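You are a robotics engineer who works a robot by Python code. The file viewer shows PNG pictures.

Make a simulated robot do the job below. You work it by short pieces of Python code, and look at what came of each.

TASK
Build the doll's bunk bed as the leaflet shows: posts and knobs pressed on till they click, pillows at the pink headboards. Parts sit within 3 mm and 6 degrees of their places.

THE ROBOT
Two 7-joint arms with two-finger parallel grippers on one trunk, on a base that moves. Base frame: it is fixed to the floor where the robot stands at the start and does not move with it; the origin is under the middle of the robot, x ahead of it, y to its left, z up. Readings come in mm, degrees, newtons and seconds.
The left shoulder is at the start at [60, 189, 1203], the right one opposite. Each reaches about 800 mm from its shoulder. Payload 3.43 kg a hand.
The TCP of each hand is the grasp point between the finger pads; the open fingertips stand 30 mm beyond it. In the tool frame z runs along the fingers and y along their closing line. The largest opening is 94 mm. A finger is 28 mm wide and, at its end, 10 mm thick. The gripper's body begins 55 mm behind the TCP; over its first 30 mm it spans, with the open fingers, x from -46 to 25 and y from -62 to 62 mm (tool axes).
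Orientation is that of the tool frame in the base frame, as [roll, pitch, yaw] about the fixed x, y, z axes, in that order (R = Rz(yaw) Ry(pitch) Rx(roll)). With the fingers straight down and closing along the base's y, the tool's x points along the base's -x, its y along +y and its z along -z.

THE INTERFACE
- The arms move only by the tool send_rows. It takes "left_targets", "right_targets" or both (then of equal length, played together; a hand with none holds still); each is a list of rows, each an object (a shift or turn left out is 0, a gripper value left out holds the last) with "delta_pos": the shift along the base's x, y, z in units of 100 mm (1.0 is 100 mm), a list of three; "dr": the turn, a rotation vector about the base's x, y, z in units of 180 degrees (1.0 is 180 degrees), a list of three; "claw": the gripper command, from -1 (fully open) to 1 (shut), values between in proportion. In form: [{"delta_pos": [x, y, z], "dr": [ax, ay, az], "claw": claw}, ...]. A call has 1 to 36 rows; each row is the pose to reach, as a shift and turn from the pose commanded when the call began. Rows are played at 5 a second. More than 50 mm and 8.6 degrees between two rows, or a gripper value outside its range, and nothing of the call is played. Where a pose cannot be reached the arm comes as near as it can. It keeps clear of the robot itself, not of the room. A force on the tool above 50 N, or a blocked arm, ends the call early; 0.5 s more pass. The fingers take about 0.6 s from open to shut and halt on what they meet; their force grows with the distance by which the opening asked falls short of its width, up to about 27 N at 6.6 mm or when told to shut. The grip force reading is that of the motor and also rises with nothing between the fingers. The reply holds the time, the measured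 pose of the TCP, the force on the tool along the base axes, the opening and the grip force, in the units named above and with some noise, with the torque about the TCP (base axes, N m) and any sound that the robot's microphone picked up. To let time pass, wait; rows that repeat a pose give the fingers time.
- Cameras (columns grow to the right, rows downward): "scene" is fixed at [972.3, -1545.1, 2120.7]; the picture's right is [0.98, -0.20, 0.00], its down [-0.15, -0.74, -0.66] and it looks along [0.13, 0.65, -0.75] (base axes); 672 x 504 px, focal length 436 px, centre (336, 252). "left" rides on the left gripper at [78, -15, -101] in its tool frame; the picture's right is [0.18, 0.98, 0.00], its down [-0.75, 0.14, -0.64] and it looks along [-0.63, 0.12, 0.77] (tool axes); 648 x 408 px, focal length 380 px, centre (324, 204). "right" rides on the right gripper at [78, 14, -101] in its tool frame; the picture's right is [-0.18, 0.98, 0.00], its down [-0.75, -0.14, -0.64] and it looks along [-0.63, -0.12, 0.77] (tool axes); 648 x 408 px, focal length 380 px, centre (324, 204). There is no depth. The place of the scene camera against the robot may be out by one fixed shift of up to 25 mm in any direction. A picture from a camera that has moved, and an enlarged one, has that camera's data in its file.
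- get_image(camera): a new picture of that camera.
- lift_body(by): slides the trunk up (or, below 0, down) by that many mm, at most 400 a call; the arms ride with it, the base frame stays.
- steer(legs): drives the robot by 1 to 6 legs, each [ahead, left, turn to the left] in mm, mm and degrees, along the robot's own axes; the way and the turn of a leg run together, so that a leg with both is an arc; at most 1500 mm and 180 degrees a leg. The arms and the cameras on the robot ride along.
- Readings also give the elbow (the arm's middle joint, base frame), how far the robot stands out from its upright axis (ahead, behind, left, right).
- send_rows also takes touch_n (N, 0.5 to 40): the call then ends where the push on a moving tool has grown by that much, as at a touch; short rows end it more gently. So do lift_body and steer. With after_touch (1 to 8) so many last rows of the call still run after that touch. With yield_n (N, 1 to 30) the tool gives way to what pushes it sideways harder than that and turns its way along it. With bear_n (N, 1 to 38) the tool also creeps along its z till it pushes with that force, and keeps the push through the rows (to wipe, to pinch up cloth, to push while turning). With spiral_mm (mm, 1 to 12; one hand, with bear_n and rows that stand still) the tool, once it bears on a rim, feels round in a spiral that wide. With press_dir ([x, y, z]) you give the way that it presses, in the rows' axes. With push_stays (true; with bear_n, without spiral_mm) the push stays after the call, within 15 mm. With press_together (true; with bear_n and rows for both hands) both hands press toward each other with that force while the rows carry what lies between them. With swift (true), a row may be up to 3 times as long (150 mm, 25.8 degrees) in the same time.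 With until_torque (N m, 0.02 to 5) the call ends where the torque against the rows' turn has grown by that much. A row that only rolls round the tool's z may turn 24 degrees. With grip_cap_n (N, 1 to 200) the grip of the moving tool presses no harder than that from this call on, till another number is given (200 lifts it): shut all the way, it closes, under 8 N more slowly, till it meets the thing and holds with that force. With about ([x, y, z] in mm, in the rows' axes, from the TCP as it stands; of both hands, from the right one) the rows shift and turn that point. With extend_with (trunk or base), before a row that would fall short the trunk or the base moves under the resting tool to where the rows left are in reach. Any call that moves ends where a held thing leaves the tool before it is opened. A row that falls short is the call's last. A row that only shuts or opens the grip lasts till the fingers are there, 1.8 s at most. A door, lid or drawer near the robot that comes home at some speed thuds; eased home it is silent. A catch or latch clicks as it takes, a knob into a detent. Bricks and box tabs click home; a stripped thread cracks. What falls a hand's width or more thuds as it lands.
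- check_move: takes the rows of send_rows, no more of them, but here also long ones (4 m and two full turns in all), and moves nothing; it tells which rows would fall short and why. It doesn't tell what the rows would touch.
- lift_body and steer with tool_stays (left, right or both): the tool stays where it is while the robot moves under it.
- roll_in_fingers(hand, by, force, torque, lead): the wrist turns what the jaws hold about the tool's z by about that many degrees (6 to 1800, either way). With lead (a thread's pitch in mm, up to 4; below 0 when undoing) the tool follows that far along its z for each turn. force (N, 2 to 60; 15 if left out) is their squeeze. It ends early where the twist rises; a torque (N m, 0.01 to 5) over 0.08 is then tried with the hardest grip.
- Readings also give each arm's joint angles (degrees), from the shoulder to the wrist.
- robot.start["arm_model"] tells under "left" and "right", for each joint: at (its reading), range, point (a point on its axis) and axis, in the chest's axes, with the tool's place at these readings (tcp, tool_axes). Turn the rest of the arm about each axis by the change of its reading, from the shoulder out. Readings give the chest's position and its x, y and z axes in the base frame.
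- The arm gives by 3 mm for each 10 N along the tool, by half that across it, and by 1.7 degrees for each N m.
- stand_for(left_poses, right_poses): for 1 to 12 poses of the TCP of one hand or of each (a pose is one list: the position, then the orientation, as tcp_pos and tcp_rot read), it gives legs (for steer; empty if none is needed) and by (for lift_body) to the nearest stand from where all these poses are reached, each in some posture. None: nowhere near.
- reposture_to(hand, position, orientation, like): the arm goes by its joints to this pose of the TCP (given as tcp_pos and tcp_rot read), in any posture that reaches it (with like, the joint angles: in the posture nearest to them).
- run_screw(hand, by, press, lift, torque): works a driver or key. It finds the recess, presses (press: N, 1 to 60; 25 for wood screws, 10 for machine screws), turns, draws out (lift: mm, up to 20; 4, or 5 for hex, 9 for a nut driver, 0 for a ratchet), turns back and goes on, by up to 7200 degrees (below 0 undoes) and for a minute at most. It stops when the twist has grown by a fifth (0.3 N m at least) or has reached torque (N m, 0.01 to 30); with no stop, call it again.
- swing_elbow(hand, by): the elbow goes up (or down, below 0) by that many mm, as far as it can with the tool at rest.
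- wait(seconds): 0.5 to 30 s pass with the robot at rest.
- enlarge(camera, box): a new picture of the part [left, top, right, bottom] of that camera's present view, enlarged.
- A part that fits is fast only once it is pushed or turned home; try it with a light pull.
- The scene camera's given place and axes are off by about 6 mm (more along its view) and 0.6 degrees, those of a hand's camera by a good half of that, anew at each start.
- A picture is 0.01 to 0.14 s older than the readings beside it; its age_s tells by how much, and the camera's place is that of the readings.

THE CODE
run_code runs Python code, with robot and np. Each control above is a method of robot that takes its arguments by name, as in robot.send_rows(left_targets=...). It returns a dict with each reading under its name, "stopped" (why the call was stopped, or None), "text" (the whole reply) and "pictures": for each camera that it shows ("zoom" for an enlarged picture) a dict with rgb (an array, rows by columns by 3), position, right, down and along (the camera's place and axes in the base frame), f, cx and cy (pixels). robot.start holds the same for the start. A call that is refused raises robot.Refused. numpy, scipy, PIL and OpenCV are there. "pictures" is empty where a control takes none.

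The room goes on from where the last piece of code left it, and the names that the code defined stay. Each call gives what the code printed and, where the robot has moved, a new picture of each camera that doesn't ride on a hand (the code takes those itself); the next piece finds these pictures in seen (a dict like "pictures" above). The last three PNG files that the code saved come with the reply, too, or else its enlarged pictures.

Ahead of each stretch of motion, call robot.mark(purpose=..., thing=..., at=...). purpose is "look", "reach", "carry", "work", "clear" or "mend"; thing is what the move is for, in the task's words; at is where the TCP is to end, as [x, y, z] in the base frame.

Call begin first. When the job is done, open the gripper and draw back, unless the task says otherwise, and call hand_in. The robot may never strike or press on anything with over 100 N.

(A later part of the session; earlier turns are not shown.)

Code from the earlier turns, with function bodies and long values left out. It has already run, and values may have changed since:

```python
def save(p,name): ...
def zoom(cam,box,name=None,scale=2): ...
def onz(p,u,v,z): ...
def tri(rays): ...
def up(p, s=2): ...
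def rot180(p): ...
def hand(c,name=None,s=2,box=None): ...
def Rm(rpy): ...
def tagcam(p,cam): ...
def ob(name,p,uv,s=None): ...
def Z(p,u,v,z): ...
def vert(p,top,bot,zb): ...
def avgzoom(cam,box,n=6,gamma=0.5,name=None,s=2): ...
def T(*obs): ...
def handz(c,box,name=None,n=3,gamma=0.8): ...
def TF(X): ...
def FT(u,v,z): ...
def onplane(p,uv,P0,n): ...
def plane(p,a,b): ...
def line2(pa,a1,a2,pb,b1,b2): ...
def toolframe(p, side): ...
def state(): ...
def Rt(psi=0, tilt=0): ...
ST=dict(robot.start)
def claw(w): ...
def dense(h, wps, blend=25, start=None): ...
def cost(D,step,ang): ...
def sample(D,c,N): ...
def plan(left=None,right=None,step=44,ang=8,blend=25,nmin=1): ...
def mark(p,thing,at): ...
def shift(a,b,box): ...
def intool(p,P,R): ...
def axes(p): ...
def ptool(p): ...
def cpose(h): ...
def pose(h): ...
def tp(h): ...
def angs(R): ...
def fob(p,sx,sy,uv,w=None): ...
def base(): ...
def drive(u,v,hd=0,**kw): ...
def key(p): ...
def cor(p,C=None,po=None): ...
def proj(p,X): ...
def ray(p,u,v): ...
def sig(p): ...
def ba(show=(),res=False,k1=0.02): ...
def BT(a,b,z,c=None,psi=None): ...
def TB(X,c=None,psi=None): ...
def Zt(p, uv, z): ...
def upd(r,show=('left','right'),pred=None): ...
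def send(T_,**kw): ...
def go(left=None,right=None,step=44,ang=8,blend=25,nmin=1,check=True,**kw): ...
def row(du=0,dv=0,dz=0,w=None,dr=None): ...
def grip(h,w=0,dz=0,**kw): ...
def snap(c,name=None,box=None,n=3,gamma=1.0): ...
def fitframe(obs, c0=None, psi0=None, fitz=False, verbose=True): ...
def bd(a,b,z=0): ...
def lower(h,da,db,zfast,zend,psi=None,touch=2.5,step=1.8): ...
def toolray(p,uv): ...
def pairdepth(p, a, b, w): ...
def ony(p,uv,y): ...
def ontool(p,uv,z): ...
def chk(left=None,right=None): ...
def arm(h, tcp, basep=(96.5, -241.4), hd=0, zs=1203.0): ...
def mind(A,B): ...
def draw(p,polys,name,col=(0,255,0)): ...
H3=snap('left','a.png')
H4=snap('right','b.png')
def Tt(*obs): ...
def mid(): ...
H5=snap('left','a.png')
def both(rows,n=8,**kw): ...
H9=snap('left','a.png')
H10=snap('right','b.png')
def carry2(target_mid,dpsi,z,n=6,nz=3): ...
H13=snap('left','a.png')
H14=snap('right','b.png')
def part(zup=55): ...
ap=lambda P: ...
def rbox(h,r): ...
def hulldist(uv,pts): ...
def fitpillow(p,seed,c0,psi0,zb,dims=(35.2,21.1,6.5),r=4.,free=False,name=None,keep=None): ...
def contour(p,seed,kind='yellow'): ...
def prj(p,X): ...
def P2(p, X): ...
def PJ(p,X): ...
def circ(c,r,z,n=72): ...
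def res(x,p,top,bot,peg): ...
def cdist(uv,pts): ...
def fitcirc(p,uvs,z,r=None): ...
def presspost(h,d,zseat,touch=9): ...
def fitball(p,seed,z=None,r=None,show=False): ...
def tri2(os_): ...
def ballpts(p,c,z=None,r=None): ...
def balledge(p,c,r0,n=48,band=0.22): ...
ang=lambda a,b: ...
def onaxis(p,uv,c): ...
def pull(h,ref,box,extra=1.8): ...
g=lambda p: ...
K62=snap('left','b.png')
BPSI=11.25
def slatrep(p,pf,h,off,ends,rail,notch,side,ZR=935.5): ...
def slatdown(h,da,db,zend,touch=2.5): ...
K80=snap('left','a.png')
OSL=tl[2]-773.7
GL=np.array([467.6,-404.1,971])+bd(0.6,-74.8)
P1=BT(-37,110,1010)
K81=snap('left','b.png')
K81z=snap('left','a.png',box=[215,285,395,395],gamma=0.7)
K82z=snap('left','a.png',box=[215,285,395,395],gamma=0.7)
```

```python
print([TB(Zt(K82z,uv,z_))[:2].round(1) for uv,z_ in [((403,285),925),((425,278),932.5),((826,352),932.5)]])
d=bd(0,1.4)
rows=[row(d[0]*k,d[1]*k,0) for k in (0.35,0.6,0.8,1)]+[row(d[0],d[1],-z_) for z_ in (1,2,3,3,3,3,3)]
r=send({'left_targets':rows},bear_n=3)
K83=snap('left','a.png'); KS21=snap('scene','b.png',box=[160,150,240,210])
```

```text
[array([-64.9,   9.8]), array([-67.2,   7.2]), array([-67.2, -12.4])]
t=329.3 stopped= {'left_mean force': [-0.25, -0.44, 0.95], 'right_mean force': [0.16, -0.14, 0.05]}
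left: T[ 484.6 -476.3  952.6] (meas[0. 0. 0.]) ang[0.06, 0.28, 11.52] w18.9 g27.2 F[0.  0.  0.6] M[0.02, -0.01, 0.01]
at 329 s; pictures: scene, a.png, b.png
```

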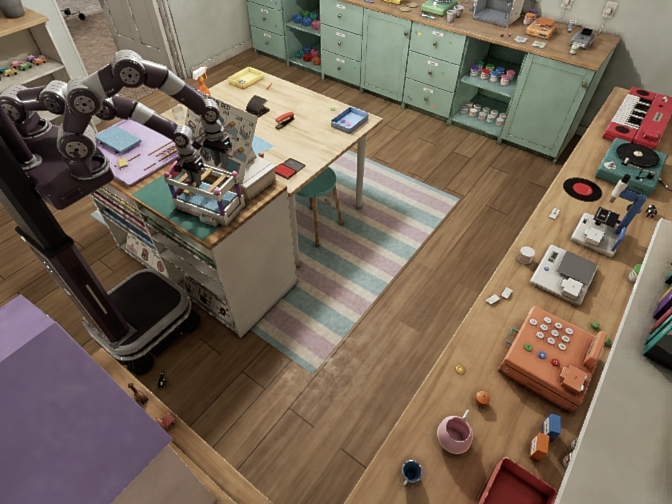

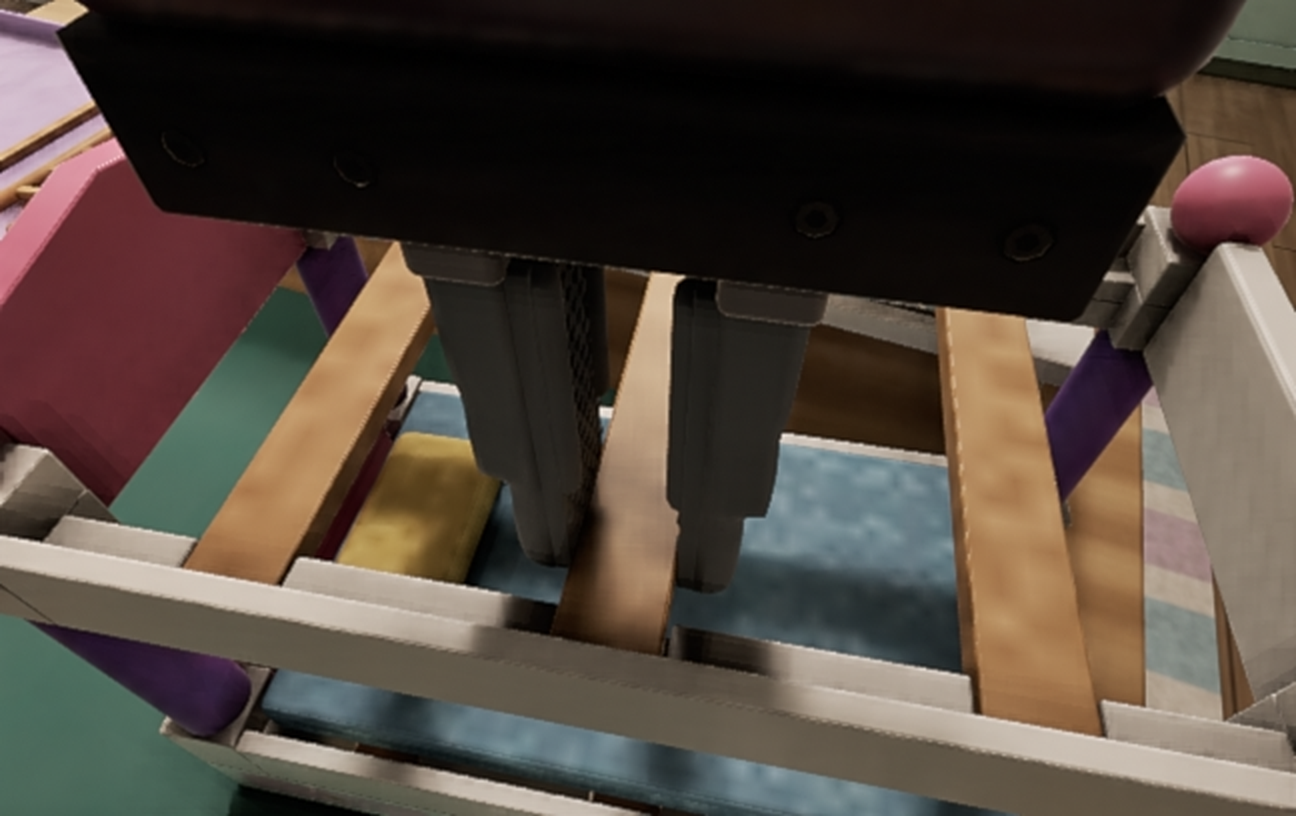

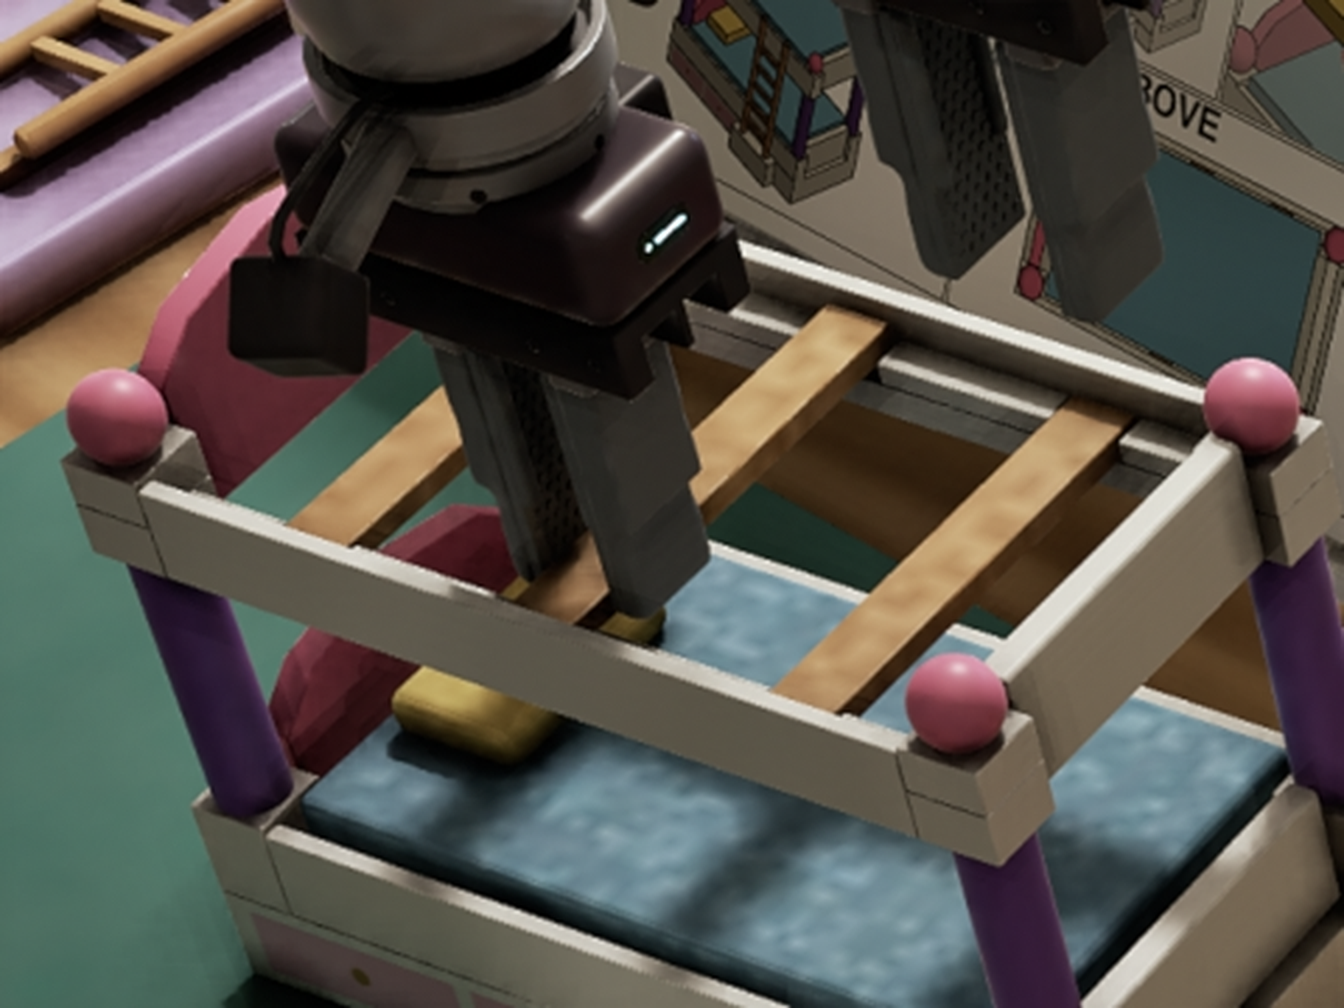

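```python
r=send({'left_targets':[row(dz=-z_) for z_ in (1,2,3,4,5,6)]},touch_n=2.5)
K84=snap('left','a.png'); KS22=snap('scene','b.png',box=[160,150,240,210])
```

```text
t=330.9 stopped=stopped in row 6 (left hand): the force on the tool changed by as much as was asked; the commanded pose now li 
left: T[ 484.8 -476.3  947.5] (meas[0.2 0.  0. ]) ang[0.07, 0.28, 11.58] w18.9 g27.2 F[1.  0.2 0.7] M[-0.0, 0.06, -0.01]
at 331 s; pictures: scene, a.png, b.png
```

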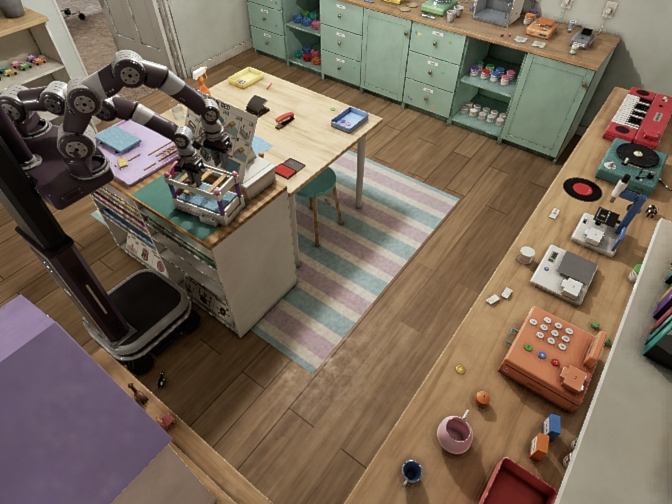

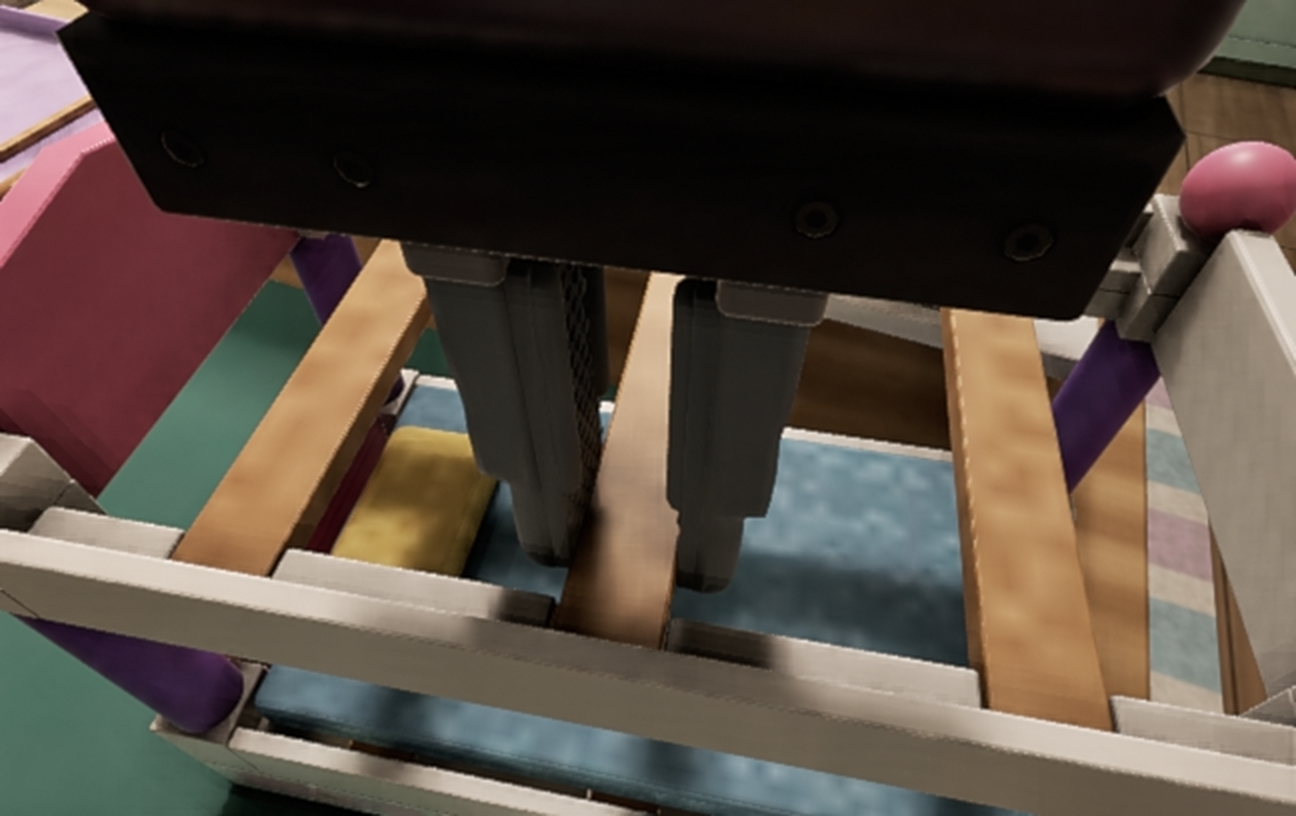

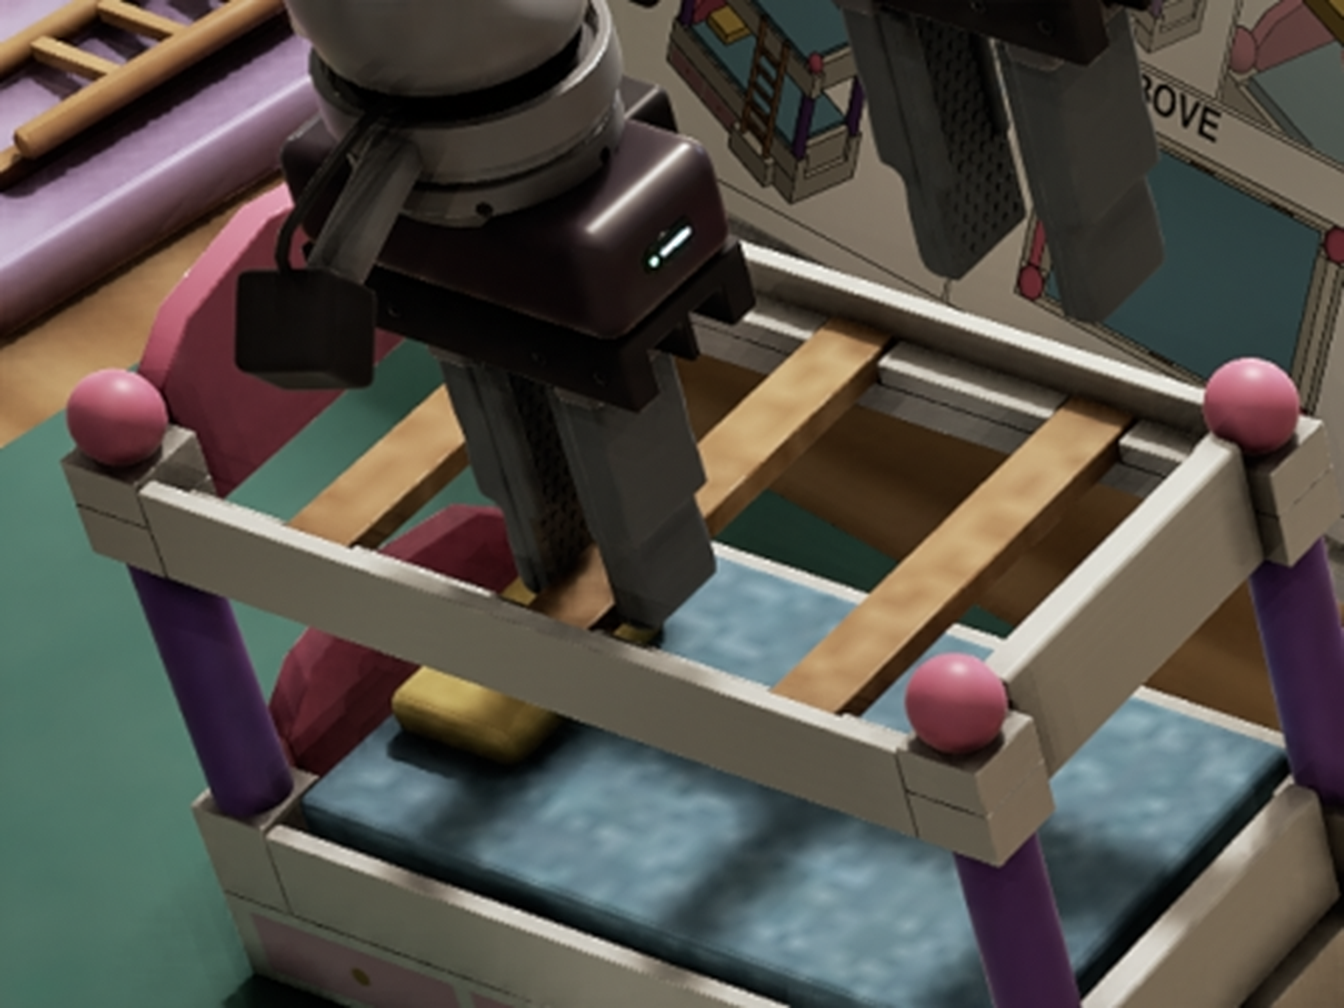

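```python
import dis,io
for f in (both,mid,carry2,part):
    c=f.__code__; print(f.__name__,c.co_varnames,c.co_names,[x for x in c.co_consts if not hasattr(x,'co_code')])
for f in (carry2,part,both):
    s=io.StringIO(); 
    print(f.__name__,' '.join((i.argrepr or i.opname[:9]) for i in dis.get_instructions(f) if i.opname not in ('RESUME','PUSH_NULL','NOT_TAKEN','POP_TOP')))
print('mattress near side',[Zt(K62,uv,790).round(1) for uv in [(797,800),(808,520),(833,350)]],[Zt(K80,uv,781).round(1) for uv in [(1168,810),(1125,560),(1075,330)]])
save(H5,'a.png'); save(H13,'b.png'); save(H14,'c.png')
```

```text
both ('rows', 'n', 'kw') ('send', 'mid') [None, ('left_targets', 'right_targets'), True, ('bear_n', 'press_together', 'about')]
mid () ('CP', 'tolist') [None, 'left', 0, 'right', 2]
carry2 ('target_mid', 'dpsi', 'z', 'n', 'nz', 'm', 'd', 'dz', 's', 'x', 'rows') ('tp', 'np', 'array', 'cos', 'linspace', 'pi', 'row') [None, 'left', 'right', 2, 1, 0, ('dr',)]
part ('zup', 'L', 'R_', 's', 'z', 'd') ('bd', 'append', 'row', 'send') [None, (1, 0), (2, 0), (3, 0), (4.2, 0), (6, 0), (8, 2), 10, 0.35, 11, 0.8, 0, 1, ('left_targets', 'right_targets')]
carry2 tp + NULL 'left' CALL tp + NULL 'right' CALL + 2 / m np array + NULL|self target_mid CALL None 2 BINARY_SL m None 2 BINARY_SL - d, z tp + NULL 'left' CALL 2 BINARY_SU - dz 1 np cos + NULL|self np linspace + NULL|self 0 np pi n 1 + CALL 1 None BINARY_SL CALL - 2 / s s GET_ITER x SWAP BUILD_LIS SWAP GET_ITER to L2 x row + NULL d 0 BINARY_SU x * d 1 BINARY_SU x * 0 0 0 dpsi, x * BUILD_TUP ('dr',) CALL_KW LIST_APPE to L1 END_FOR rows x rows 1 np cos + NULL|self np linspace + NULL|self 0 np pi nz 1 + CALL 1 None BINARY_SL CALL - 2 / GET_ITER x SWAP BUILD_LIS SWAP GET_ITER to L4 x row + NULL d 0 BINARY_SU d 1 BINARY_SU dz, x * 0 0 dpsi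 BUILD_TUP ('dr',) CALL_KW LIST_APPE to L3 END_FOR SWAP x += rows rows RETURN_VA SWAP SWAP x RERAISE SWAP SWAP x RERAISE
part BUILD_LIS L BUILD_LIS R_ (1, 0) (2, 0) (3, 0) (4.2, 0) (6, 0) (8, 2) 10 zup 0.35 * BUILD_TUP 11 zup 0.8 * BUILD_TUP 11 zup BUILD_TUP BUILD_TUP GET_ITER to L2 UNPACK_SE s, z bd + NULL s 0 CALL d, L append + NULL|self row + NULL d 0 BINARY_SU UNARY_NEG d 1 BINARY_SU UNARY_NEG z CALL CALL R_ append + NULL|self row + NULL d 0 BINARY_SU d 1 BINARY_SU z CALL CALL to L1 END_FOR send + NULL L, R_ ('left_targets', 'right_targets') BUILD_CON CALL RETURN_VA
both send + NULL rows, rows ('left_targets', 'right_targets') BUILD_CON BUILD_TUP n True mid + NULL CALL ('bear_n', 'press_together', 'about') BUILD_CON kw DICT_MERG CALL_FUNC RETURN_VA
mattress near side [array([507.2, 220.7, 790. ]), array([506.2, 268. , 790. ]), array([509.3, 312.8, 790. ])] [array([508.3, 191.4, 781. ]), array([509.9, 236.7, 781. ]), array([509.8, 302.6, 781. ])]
at 331 s; pictures: a.png, b.png, c.png
```

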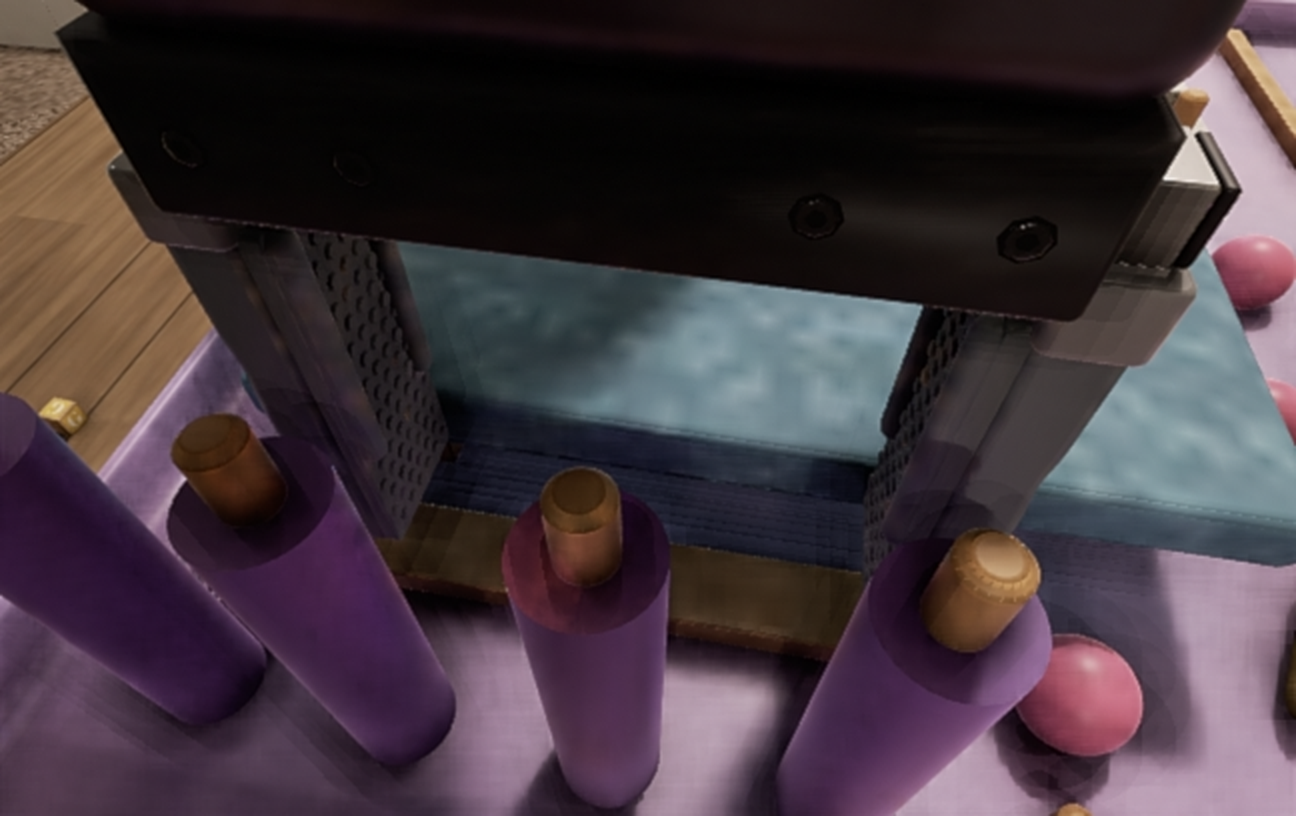

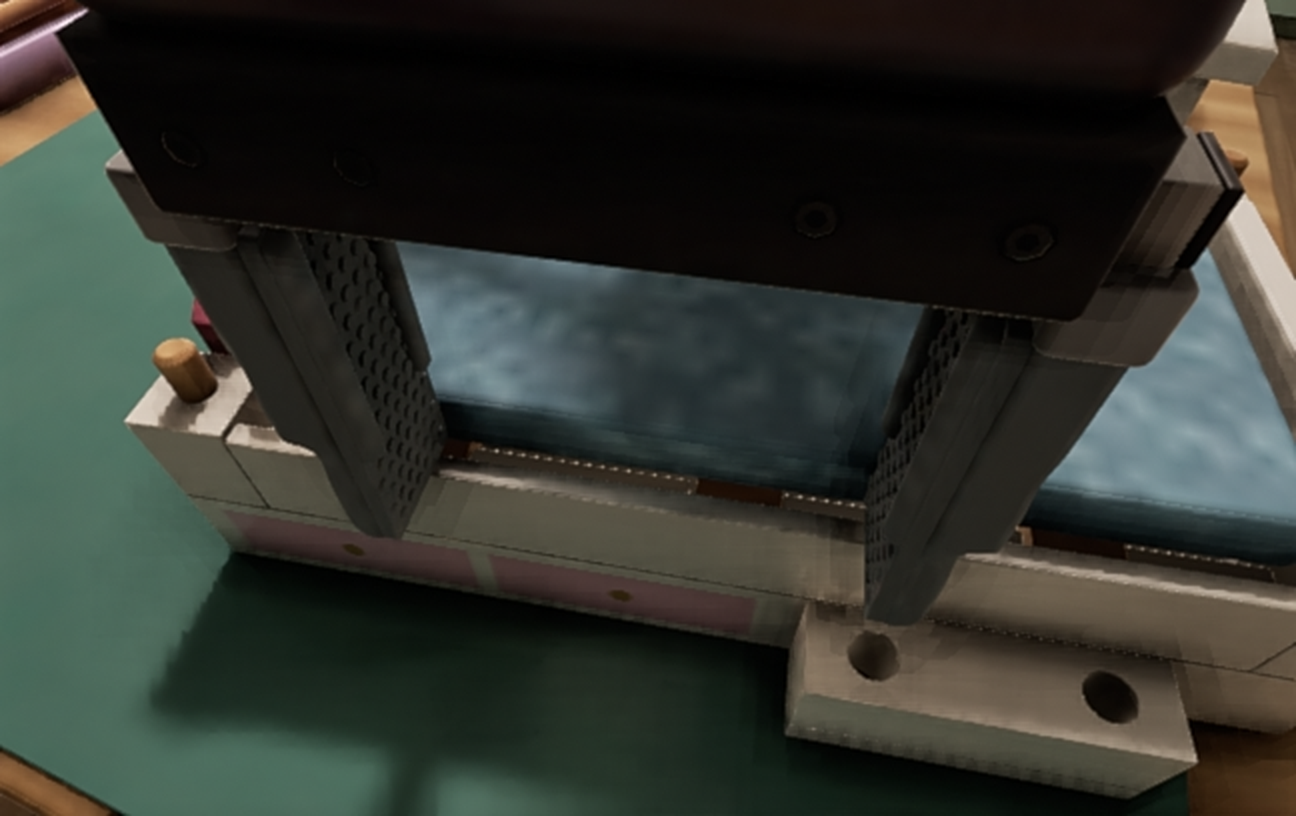

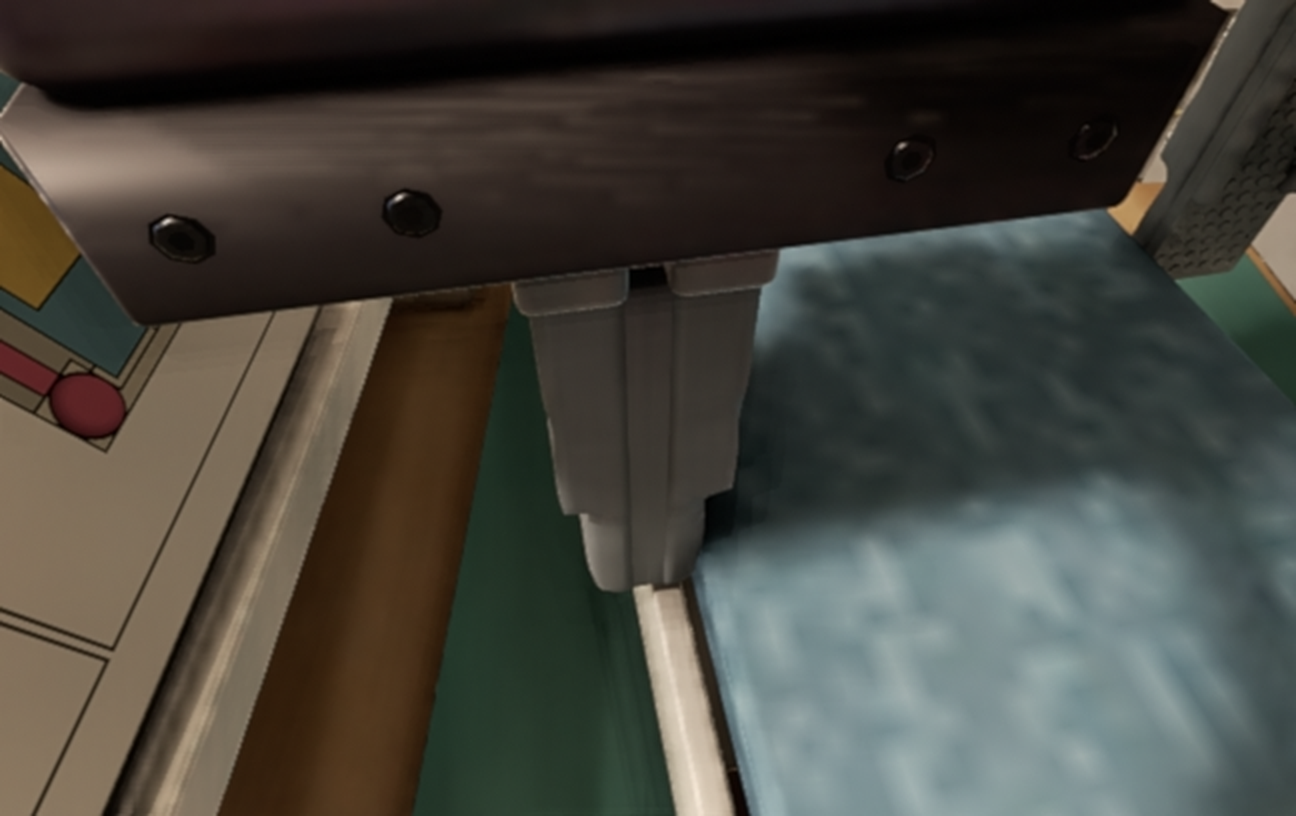

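```python
DV=503-base()[0][1]; vf=308.5-DV; print(DV,vf)
for z_ in (1012,900,812):
    print(z_,chk(left=[((484,-476,1005),Rt(BPSI)),((487,vf,1012),Rt(0)),((487,vf,z_),Rt(0))],right=[((600,-560,1060),Rt(-40)),((655,vf,1012),Rt(-90)),((655,vf,z_),Rt(-90))]))
# placing poses, base about 25 mm further right than now
Lp=BT(-80,20,1012)+np.array([0,25,0]); Rp=BT(76,20,1012)+np.array([0,25,0])
print(chk(left=[((484,-476,1005),Rt(BPSI)),((487,vf,1012),Rt(0)),(Lp,Rt(BPSI)),(Lp-[0,0,46],Rt(BPSI))],right=[((600,-560,1060),Rt(-40)),((655,vf,1012),Rt(-90)),(Rp,Rt(BPSI-90)),(Rp-[0,0,46],Rt(BPSI-90))]))
```

```text
720.7059413371369 -412.2059413371369
1012 right hand would fall short: row 1, 2 (row 1: the arm would meet the other arm; short by 33.0 mm and 15.0 degrees; another posture of the arm reaches the last pose; with extend_with the robot looks for a place from which the rows are in reach)
900 right hand would fall short: row 1, 2 (row 1: the arm would meet the other arm; short by 33.0 mm and 15.0 degrees; the last pose is in reach with the trunk moved by -50.0 mm; with extend_with the robot looks for a place from which the rows are in reach)
812 right hand would fall short: row 1, 2 (row 1: the arm would meet the other arm; short by 33.0 mm and 15.0 degrees; the last pose is in reach with the trunk moved by -150.0 mm; with extend_with the robot looks for a place from which the rows are in reach)
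right hand would fall short: row 1, 2 (row 1: the arm would meet the other arm; short by 33.0 mm and 15.0 degrees; another posture of the arm reaches the last pose; with extend_with the robot looks for a place from which the rows are in reach)
at 331 s; pictures: scene
```

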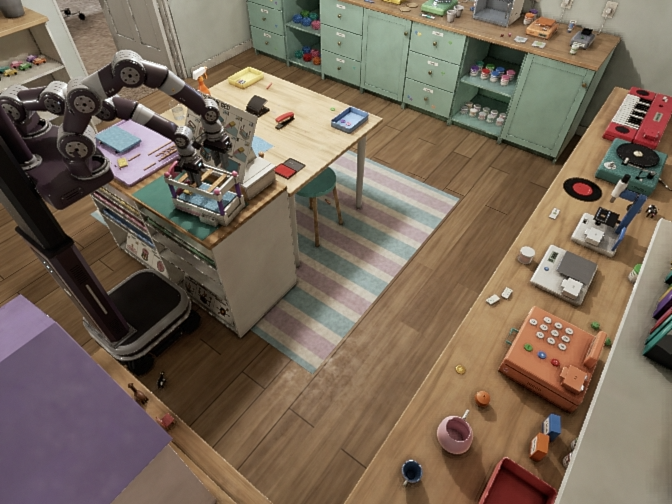

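```python
def short(s): return s[:110]
for nm,pp in (('H3',H3),('H4',H4),('H9',H9),('H10',H10),('H13',H13),('H14',H14)):
    o_=ptool(pp); print(nm,TF(np.array(o_[0])).round(0) if len(o_)==2 else o_)
for vf_ in (-330,-370,-412,-450):
    for z_ in (1012,1040):
        L=[((484,-476,1005),Rt(BPSI)),((470,vf_,z_),Rt(0)),((470,vf_,z_),Rt(0)),((470,vf_,z_),Rt(0)),((487,vf_,z_),Rt(0))]
        R_=[((560,-636,1080),Rt(-10)),((640,-600,z_+20),Rt(-60)),((655,-520,z_),Rt(-90)),((655,vf_,z_),Rt(-90)),((655,vf_,z_),Rt(-90))]
        print(vf_,z_,short(chk(left=L,right=R_)))
```

```text
H3 [469. 297. 851.]
H4 [630. 294. 850.]
H9 [ 465. -408.  905.]
H10 [ 617. -406.  906.]
H13 [ 439. -467.  852.]
H14 [ 589. -436.  852.]
-330 1012 right hand would fall short: row 4 (row 4: the arm would meet the other arm; short by 11.0 mm and 0.0 degrees;
-330 1040 left hand would fall short: row 5 (row 5: the arm would meet the other arm; short by 9.0 mm and 0.0 degrees; a
-370 1012 left hand would fall short: row 5 (row 5: the arm would meet the other arm; short by 10.0 mm and 0.0 degrees; 
-370 1040 left hand would fall short: row 5 (row 5: the arm would meet the other arm; short by 10.0 mm and 0.0 degrees; 
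-412 1012 left hand would fall short: row 5 (row 5: the arm would meet the other arm; short by 10.0 mm and 0.0 degrees; 
-412 1040 left hand would fall short: row 5 (row 5: the arm would meet the other arm; short by 10.0 mm and 0.0 degrees; 
-450 1012 every row is in reach
-450 1040 left hand would fall short: row 5 (row 5: the arm would meet the other arm; short by 9.0 mm and 0.0 degrees; a
at 331 s; pictures: scene
```

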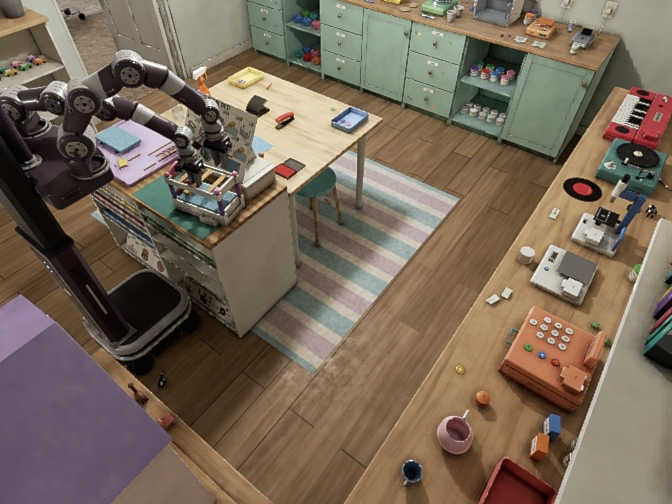

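```python
def F2(seq,vf_):
    L=[((484,-476,1005),Rt(BPSI)),((452,vf_,1012),Rt(0)),((452,vf_,1012),Rt(0)),((452,vf_,1012),Rt(0))]
    R_=[((560,-636,1080),Rt(-10)),((620,-600,1030),Rt(-60)),((620,-520,1012),Rt(-90)),((620,vf_,1012),Rt(-90))]
    for ul,ur,z_ in seq: L.append(((ul,vf_,z_),Rt(0))); R_.append(((ur,vf_,z_),Rt(-90)))
    return chk(left=L,right=R_)
for vf_ in (-370,-412,-430):
    print(vf_,short(F2([(452,620,1012)],vf_)))
    print('  ',short(F2([(482,650,880),(482,650,815),(488,641,815),(488,641,850),(460,613,1015)],vf_)))
    print('  ',short(F2([(487,655,880),(487,655,815),(494,647,815),(494,647,850),(460,613,1015)],vf_)))
```

```text
-370 every row is in reach
   every row is in reach
   left hand would fall short: row 8 (row 8: the arm would meet the other arm; short by 24.0 mm and 0.0 degrees; 
-412 every row is in reach
   every row is in reach
   every row is in reach
-430 every row is in reach
   every row is in reach
   every row is in reach
at 331 s; pictures: scene
```

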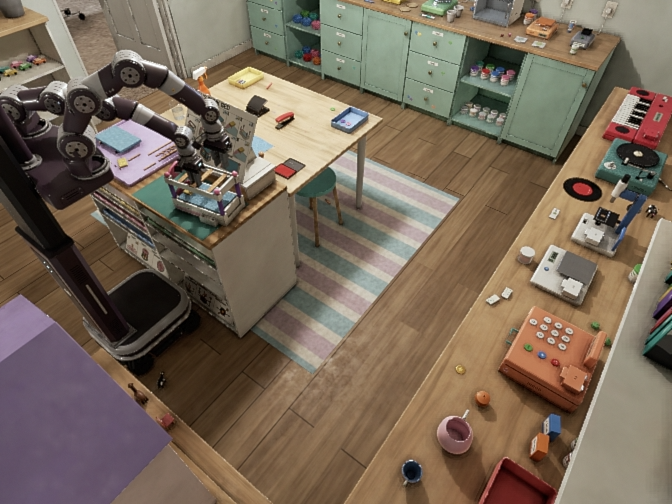

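```python
mark('clear','slat',(484.8,-476.3,1005))
send({'left_targets':[row(dz=0.5,w=23),row(dz=1.5,w=28)]})
t=tp('left'); vf=-418
mark('reach','mattress',(487,308.5,815))
go(left=[((t[0],t[1],1003),Rt(BPSI),28),((452,vf,1012),Rt(0),90)],
   right=[((575,-630,1070),Rt(-20),0),((620,-580,1025),Rt(-75),0),((620,-510,1012),Rt(-90),0),((620,vf,1012),Rt(-90),0)],blend=14)
if not ST['stopped']:
    drive(98,505,0)
    K85=snap('left','a.png'); K86=snap('right','b.png'); KS23=snap('scene','c.png',box=[158,152,258,227])
```

```text
t=332.2 stopped= 
left: T[ 484.4 -476.4  949.9] (meas[-0.4 -0.2  0.7]) ang[0.18, 0.4, 11.64] w27.7 g0.1 F[-0.2  0.1  0.2] M[0.02, -0.01, 0.0]
t=336.6 stopped= 
left: T[ 452.  -418.1 1012.8] (meas[ 0.  -0.   0.5]) ang[-0.28, -0.28, -0.07] w89.6 g0.2 F[-0.5  0.   0.4] M[0.02, 0.04, -0.03]
right: T[ 620.9 -420.9 1012.3] (meas[ 0.1 -0.4  0. ]) ang[-0.35, -0.01, -90.07] w0.0 g21.1 F[-0.1 -0.6  0.3] M[0.0, 0.0, 0.01]
t=340.7 stopped= 
left: T[ 459.9  307.8 1013.2] (meas[0. 0. 0.]) ang[-0.18, -0.11, -0.71] w89.6 g0.0 F[0.5 0.2 0.9] M[0.01, -0.01, 0.01]
right: T[ 629.5  303.8 1012.3] (meas[0. 0. 0.]) ang[-0.33, 0.05, -90.68] w0.0 g21.5 F[-0.2 -1.1  0. ] M[-0.01, -0.01, 0.0]
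base (array([104. , 513.5]), np.float64(-0.6769290353830376)) [-274.4, 454.1, 41.5]
at 341 s; pictures: scene, a.png, b.png, c.png
```

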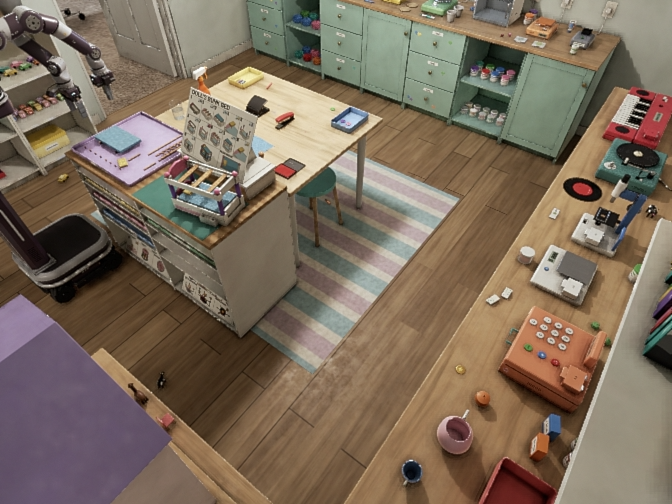

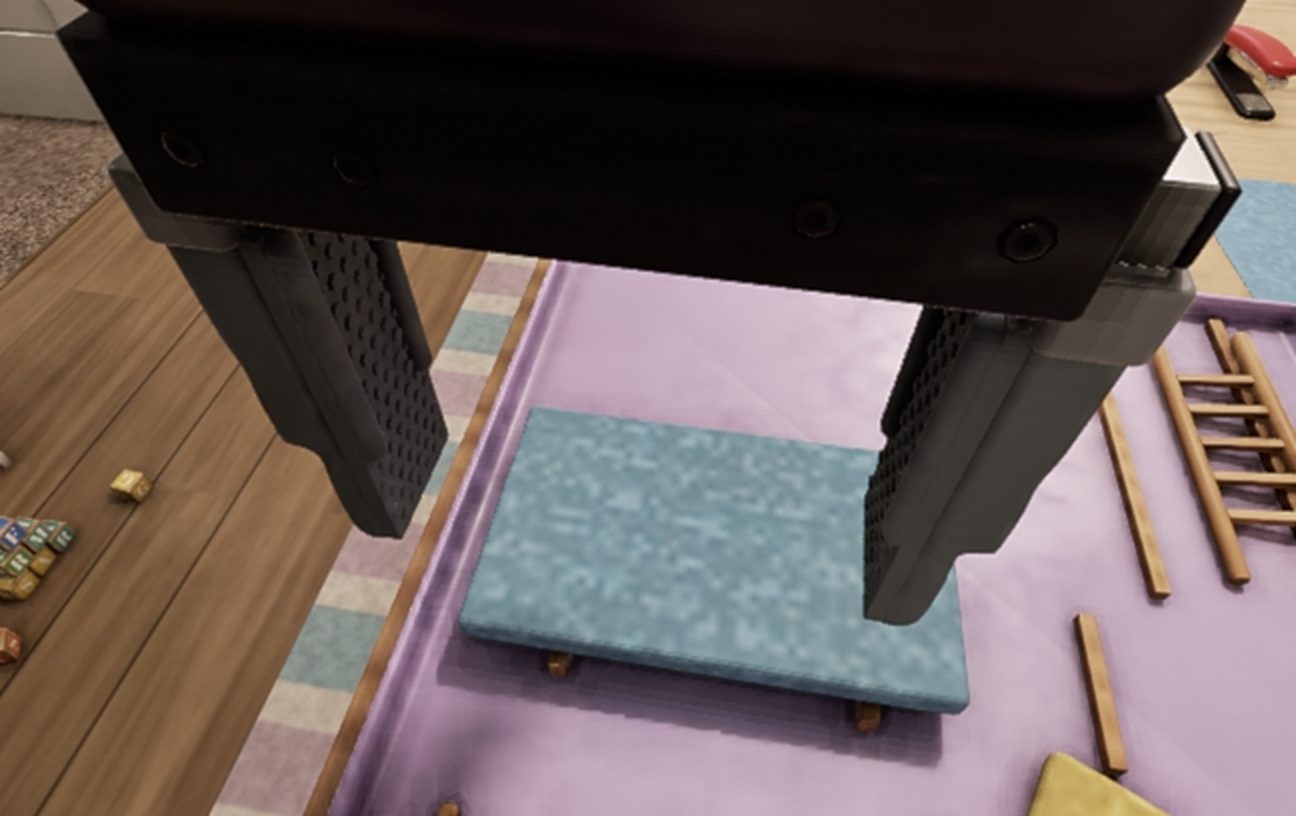

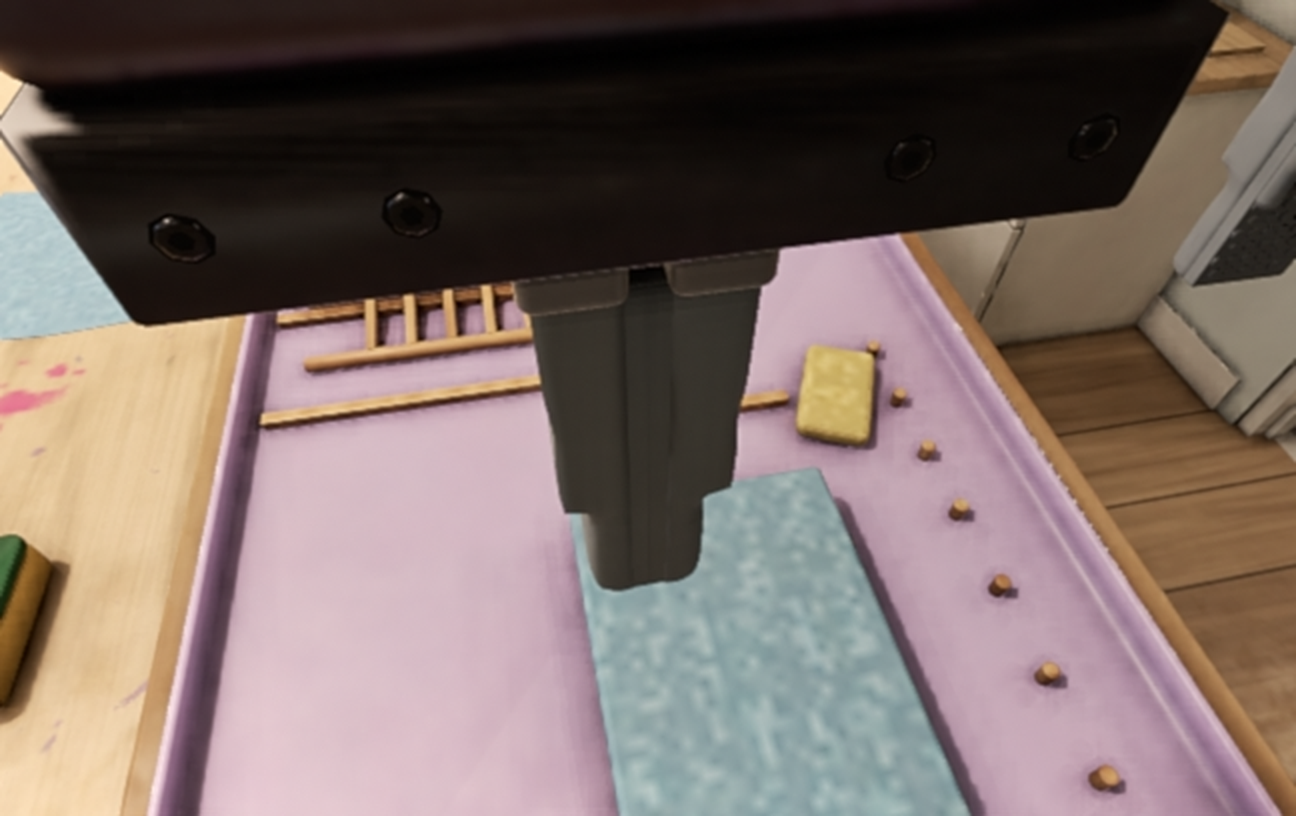

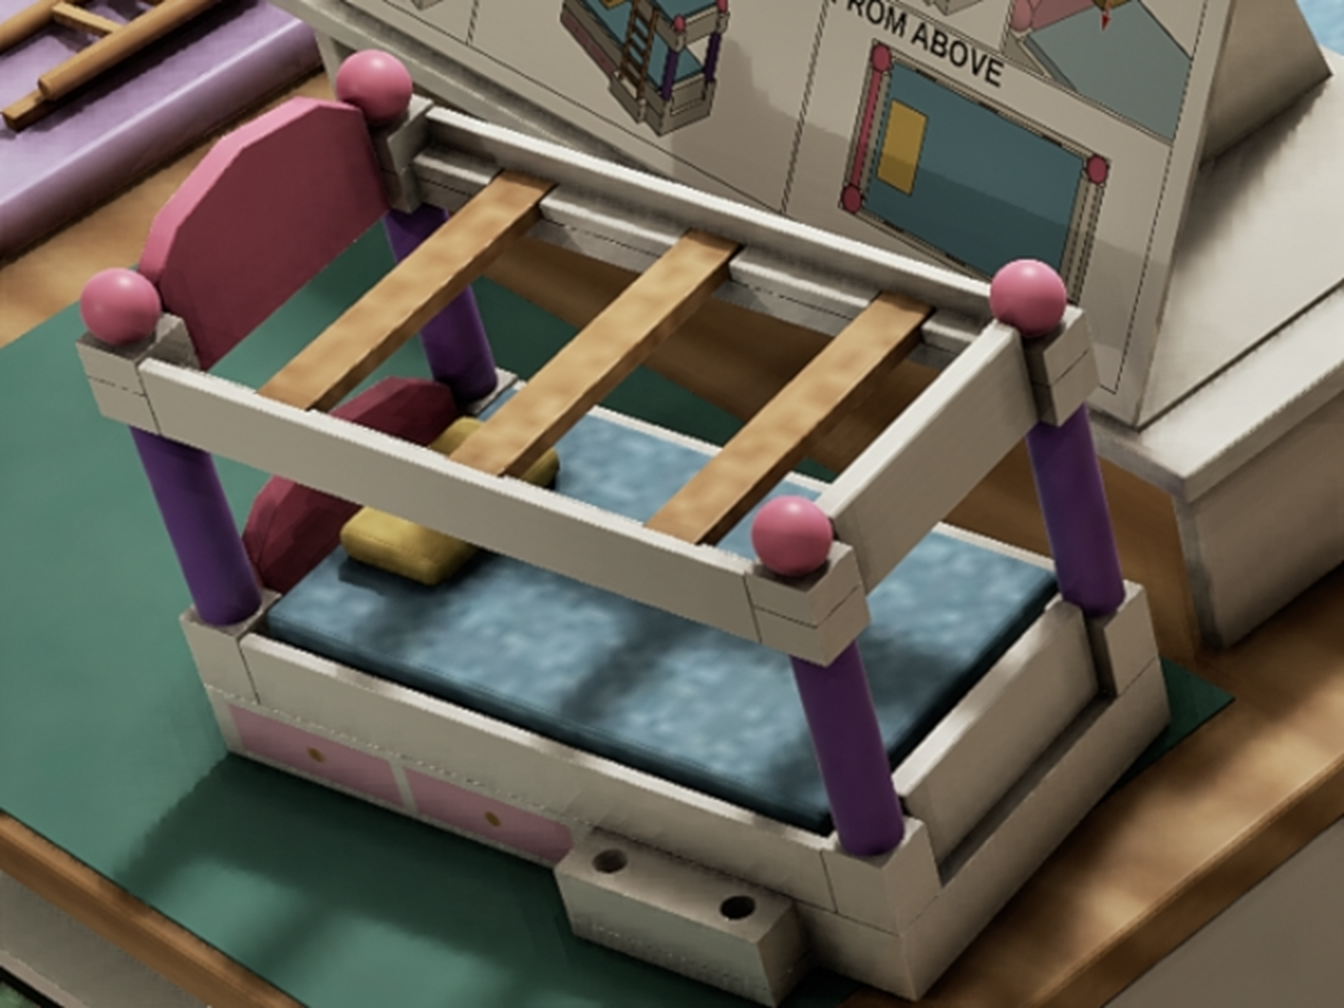

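```python
KS24=snap('scene','a.png',box=[92,120,148,162])
K85z=snap('left','b.png',box=[210,190,500,380])
print([Zt(K85,uv,792).round(1) for uv in [(531,408),(460,621),(968,695),(868,451)]])
print([Zt(K86,uv,792).round(1) for uv in [(817,468),(966,812),(618,812),(572,515),(735,482)]])
```

```text
[array([638.2, 401.3, 792. ]), array([510.4, 399.1, 792. ]), array([515.7, 175.7, 792. ]), array([640.5, 215.7, 792. ])]
[array([510.8, 175.7, 792. ]), array([509. , 340.1, 792. ]), array([639.6, 314.1, 792. ]), array([639.1, 179.5, 792. ]), array([554.9, 176. , 792. ])]
at 341 s; pictures: a.png, b.png
```

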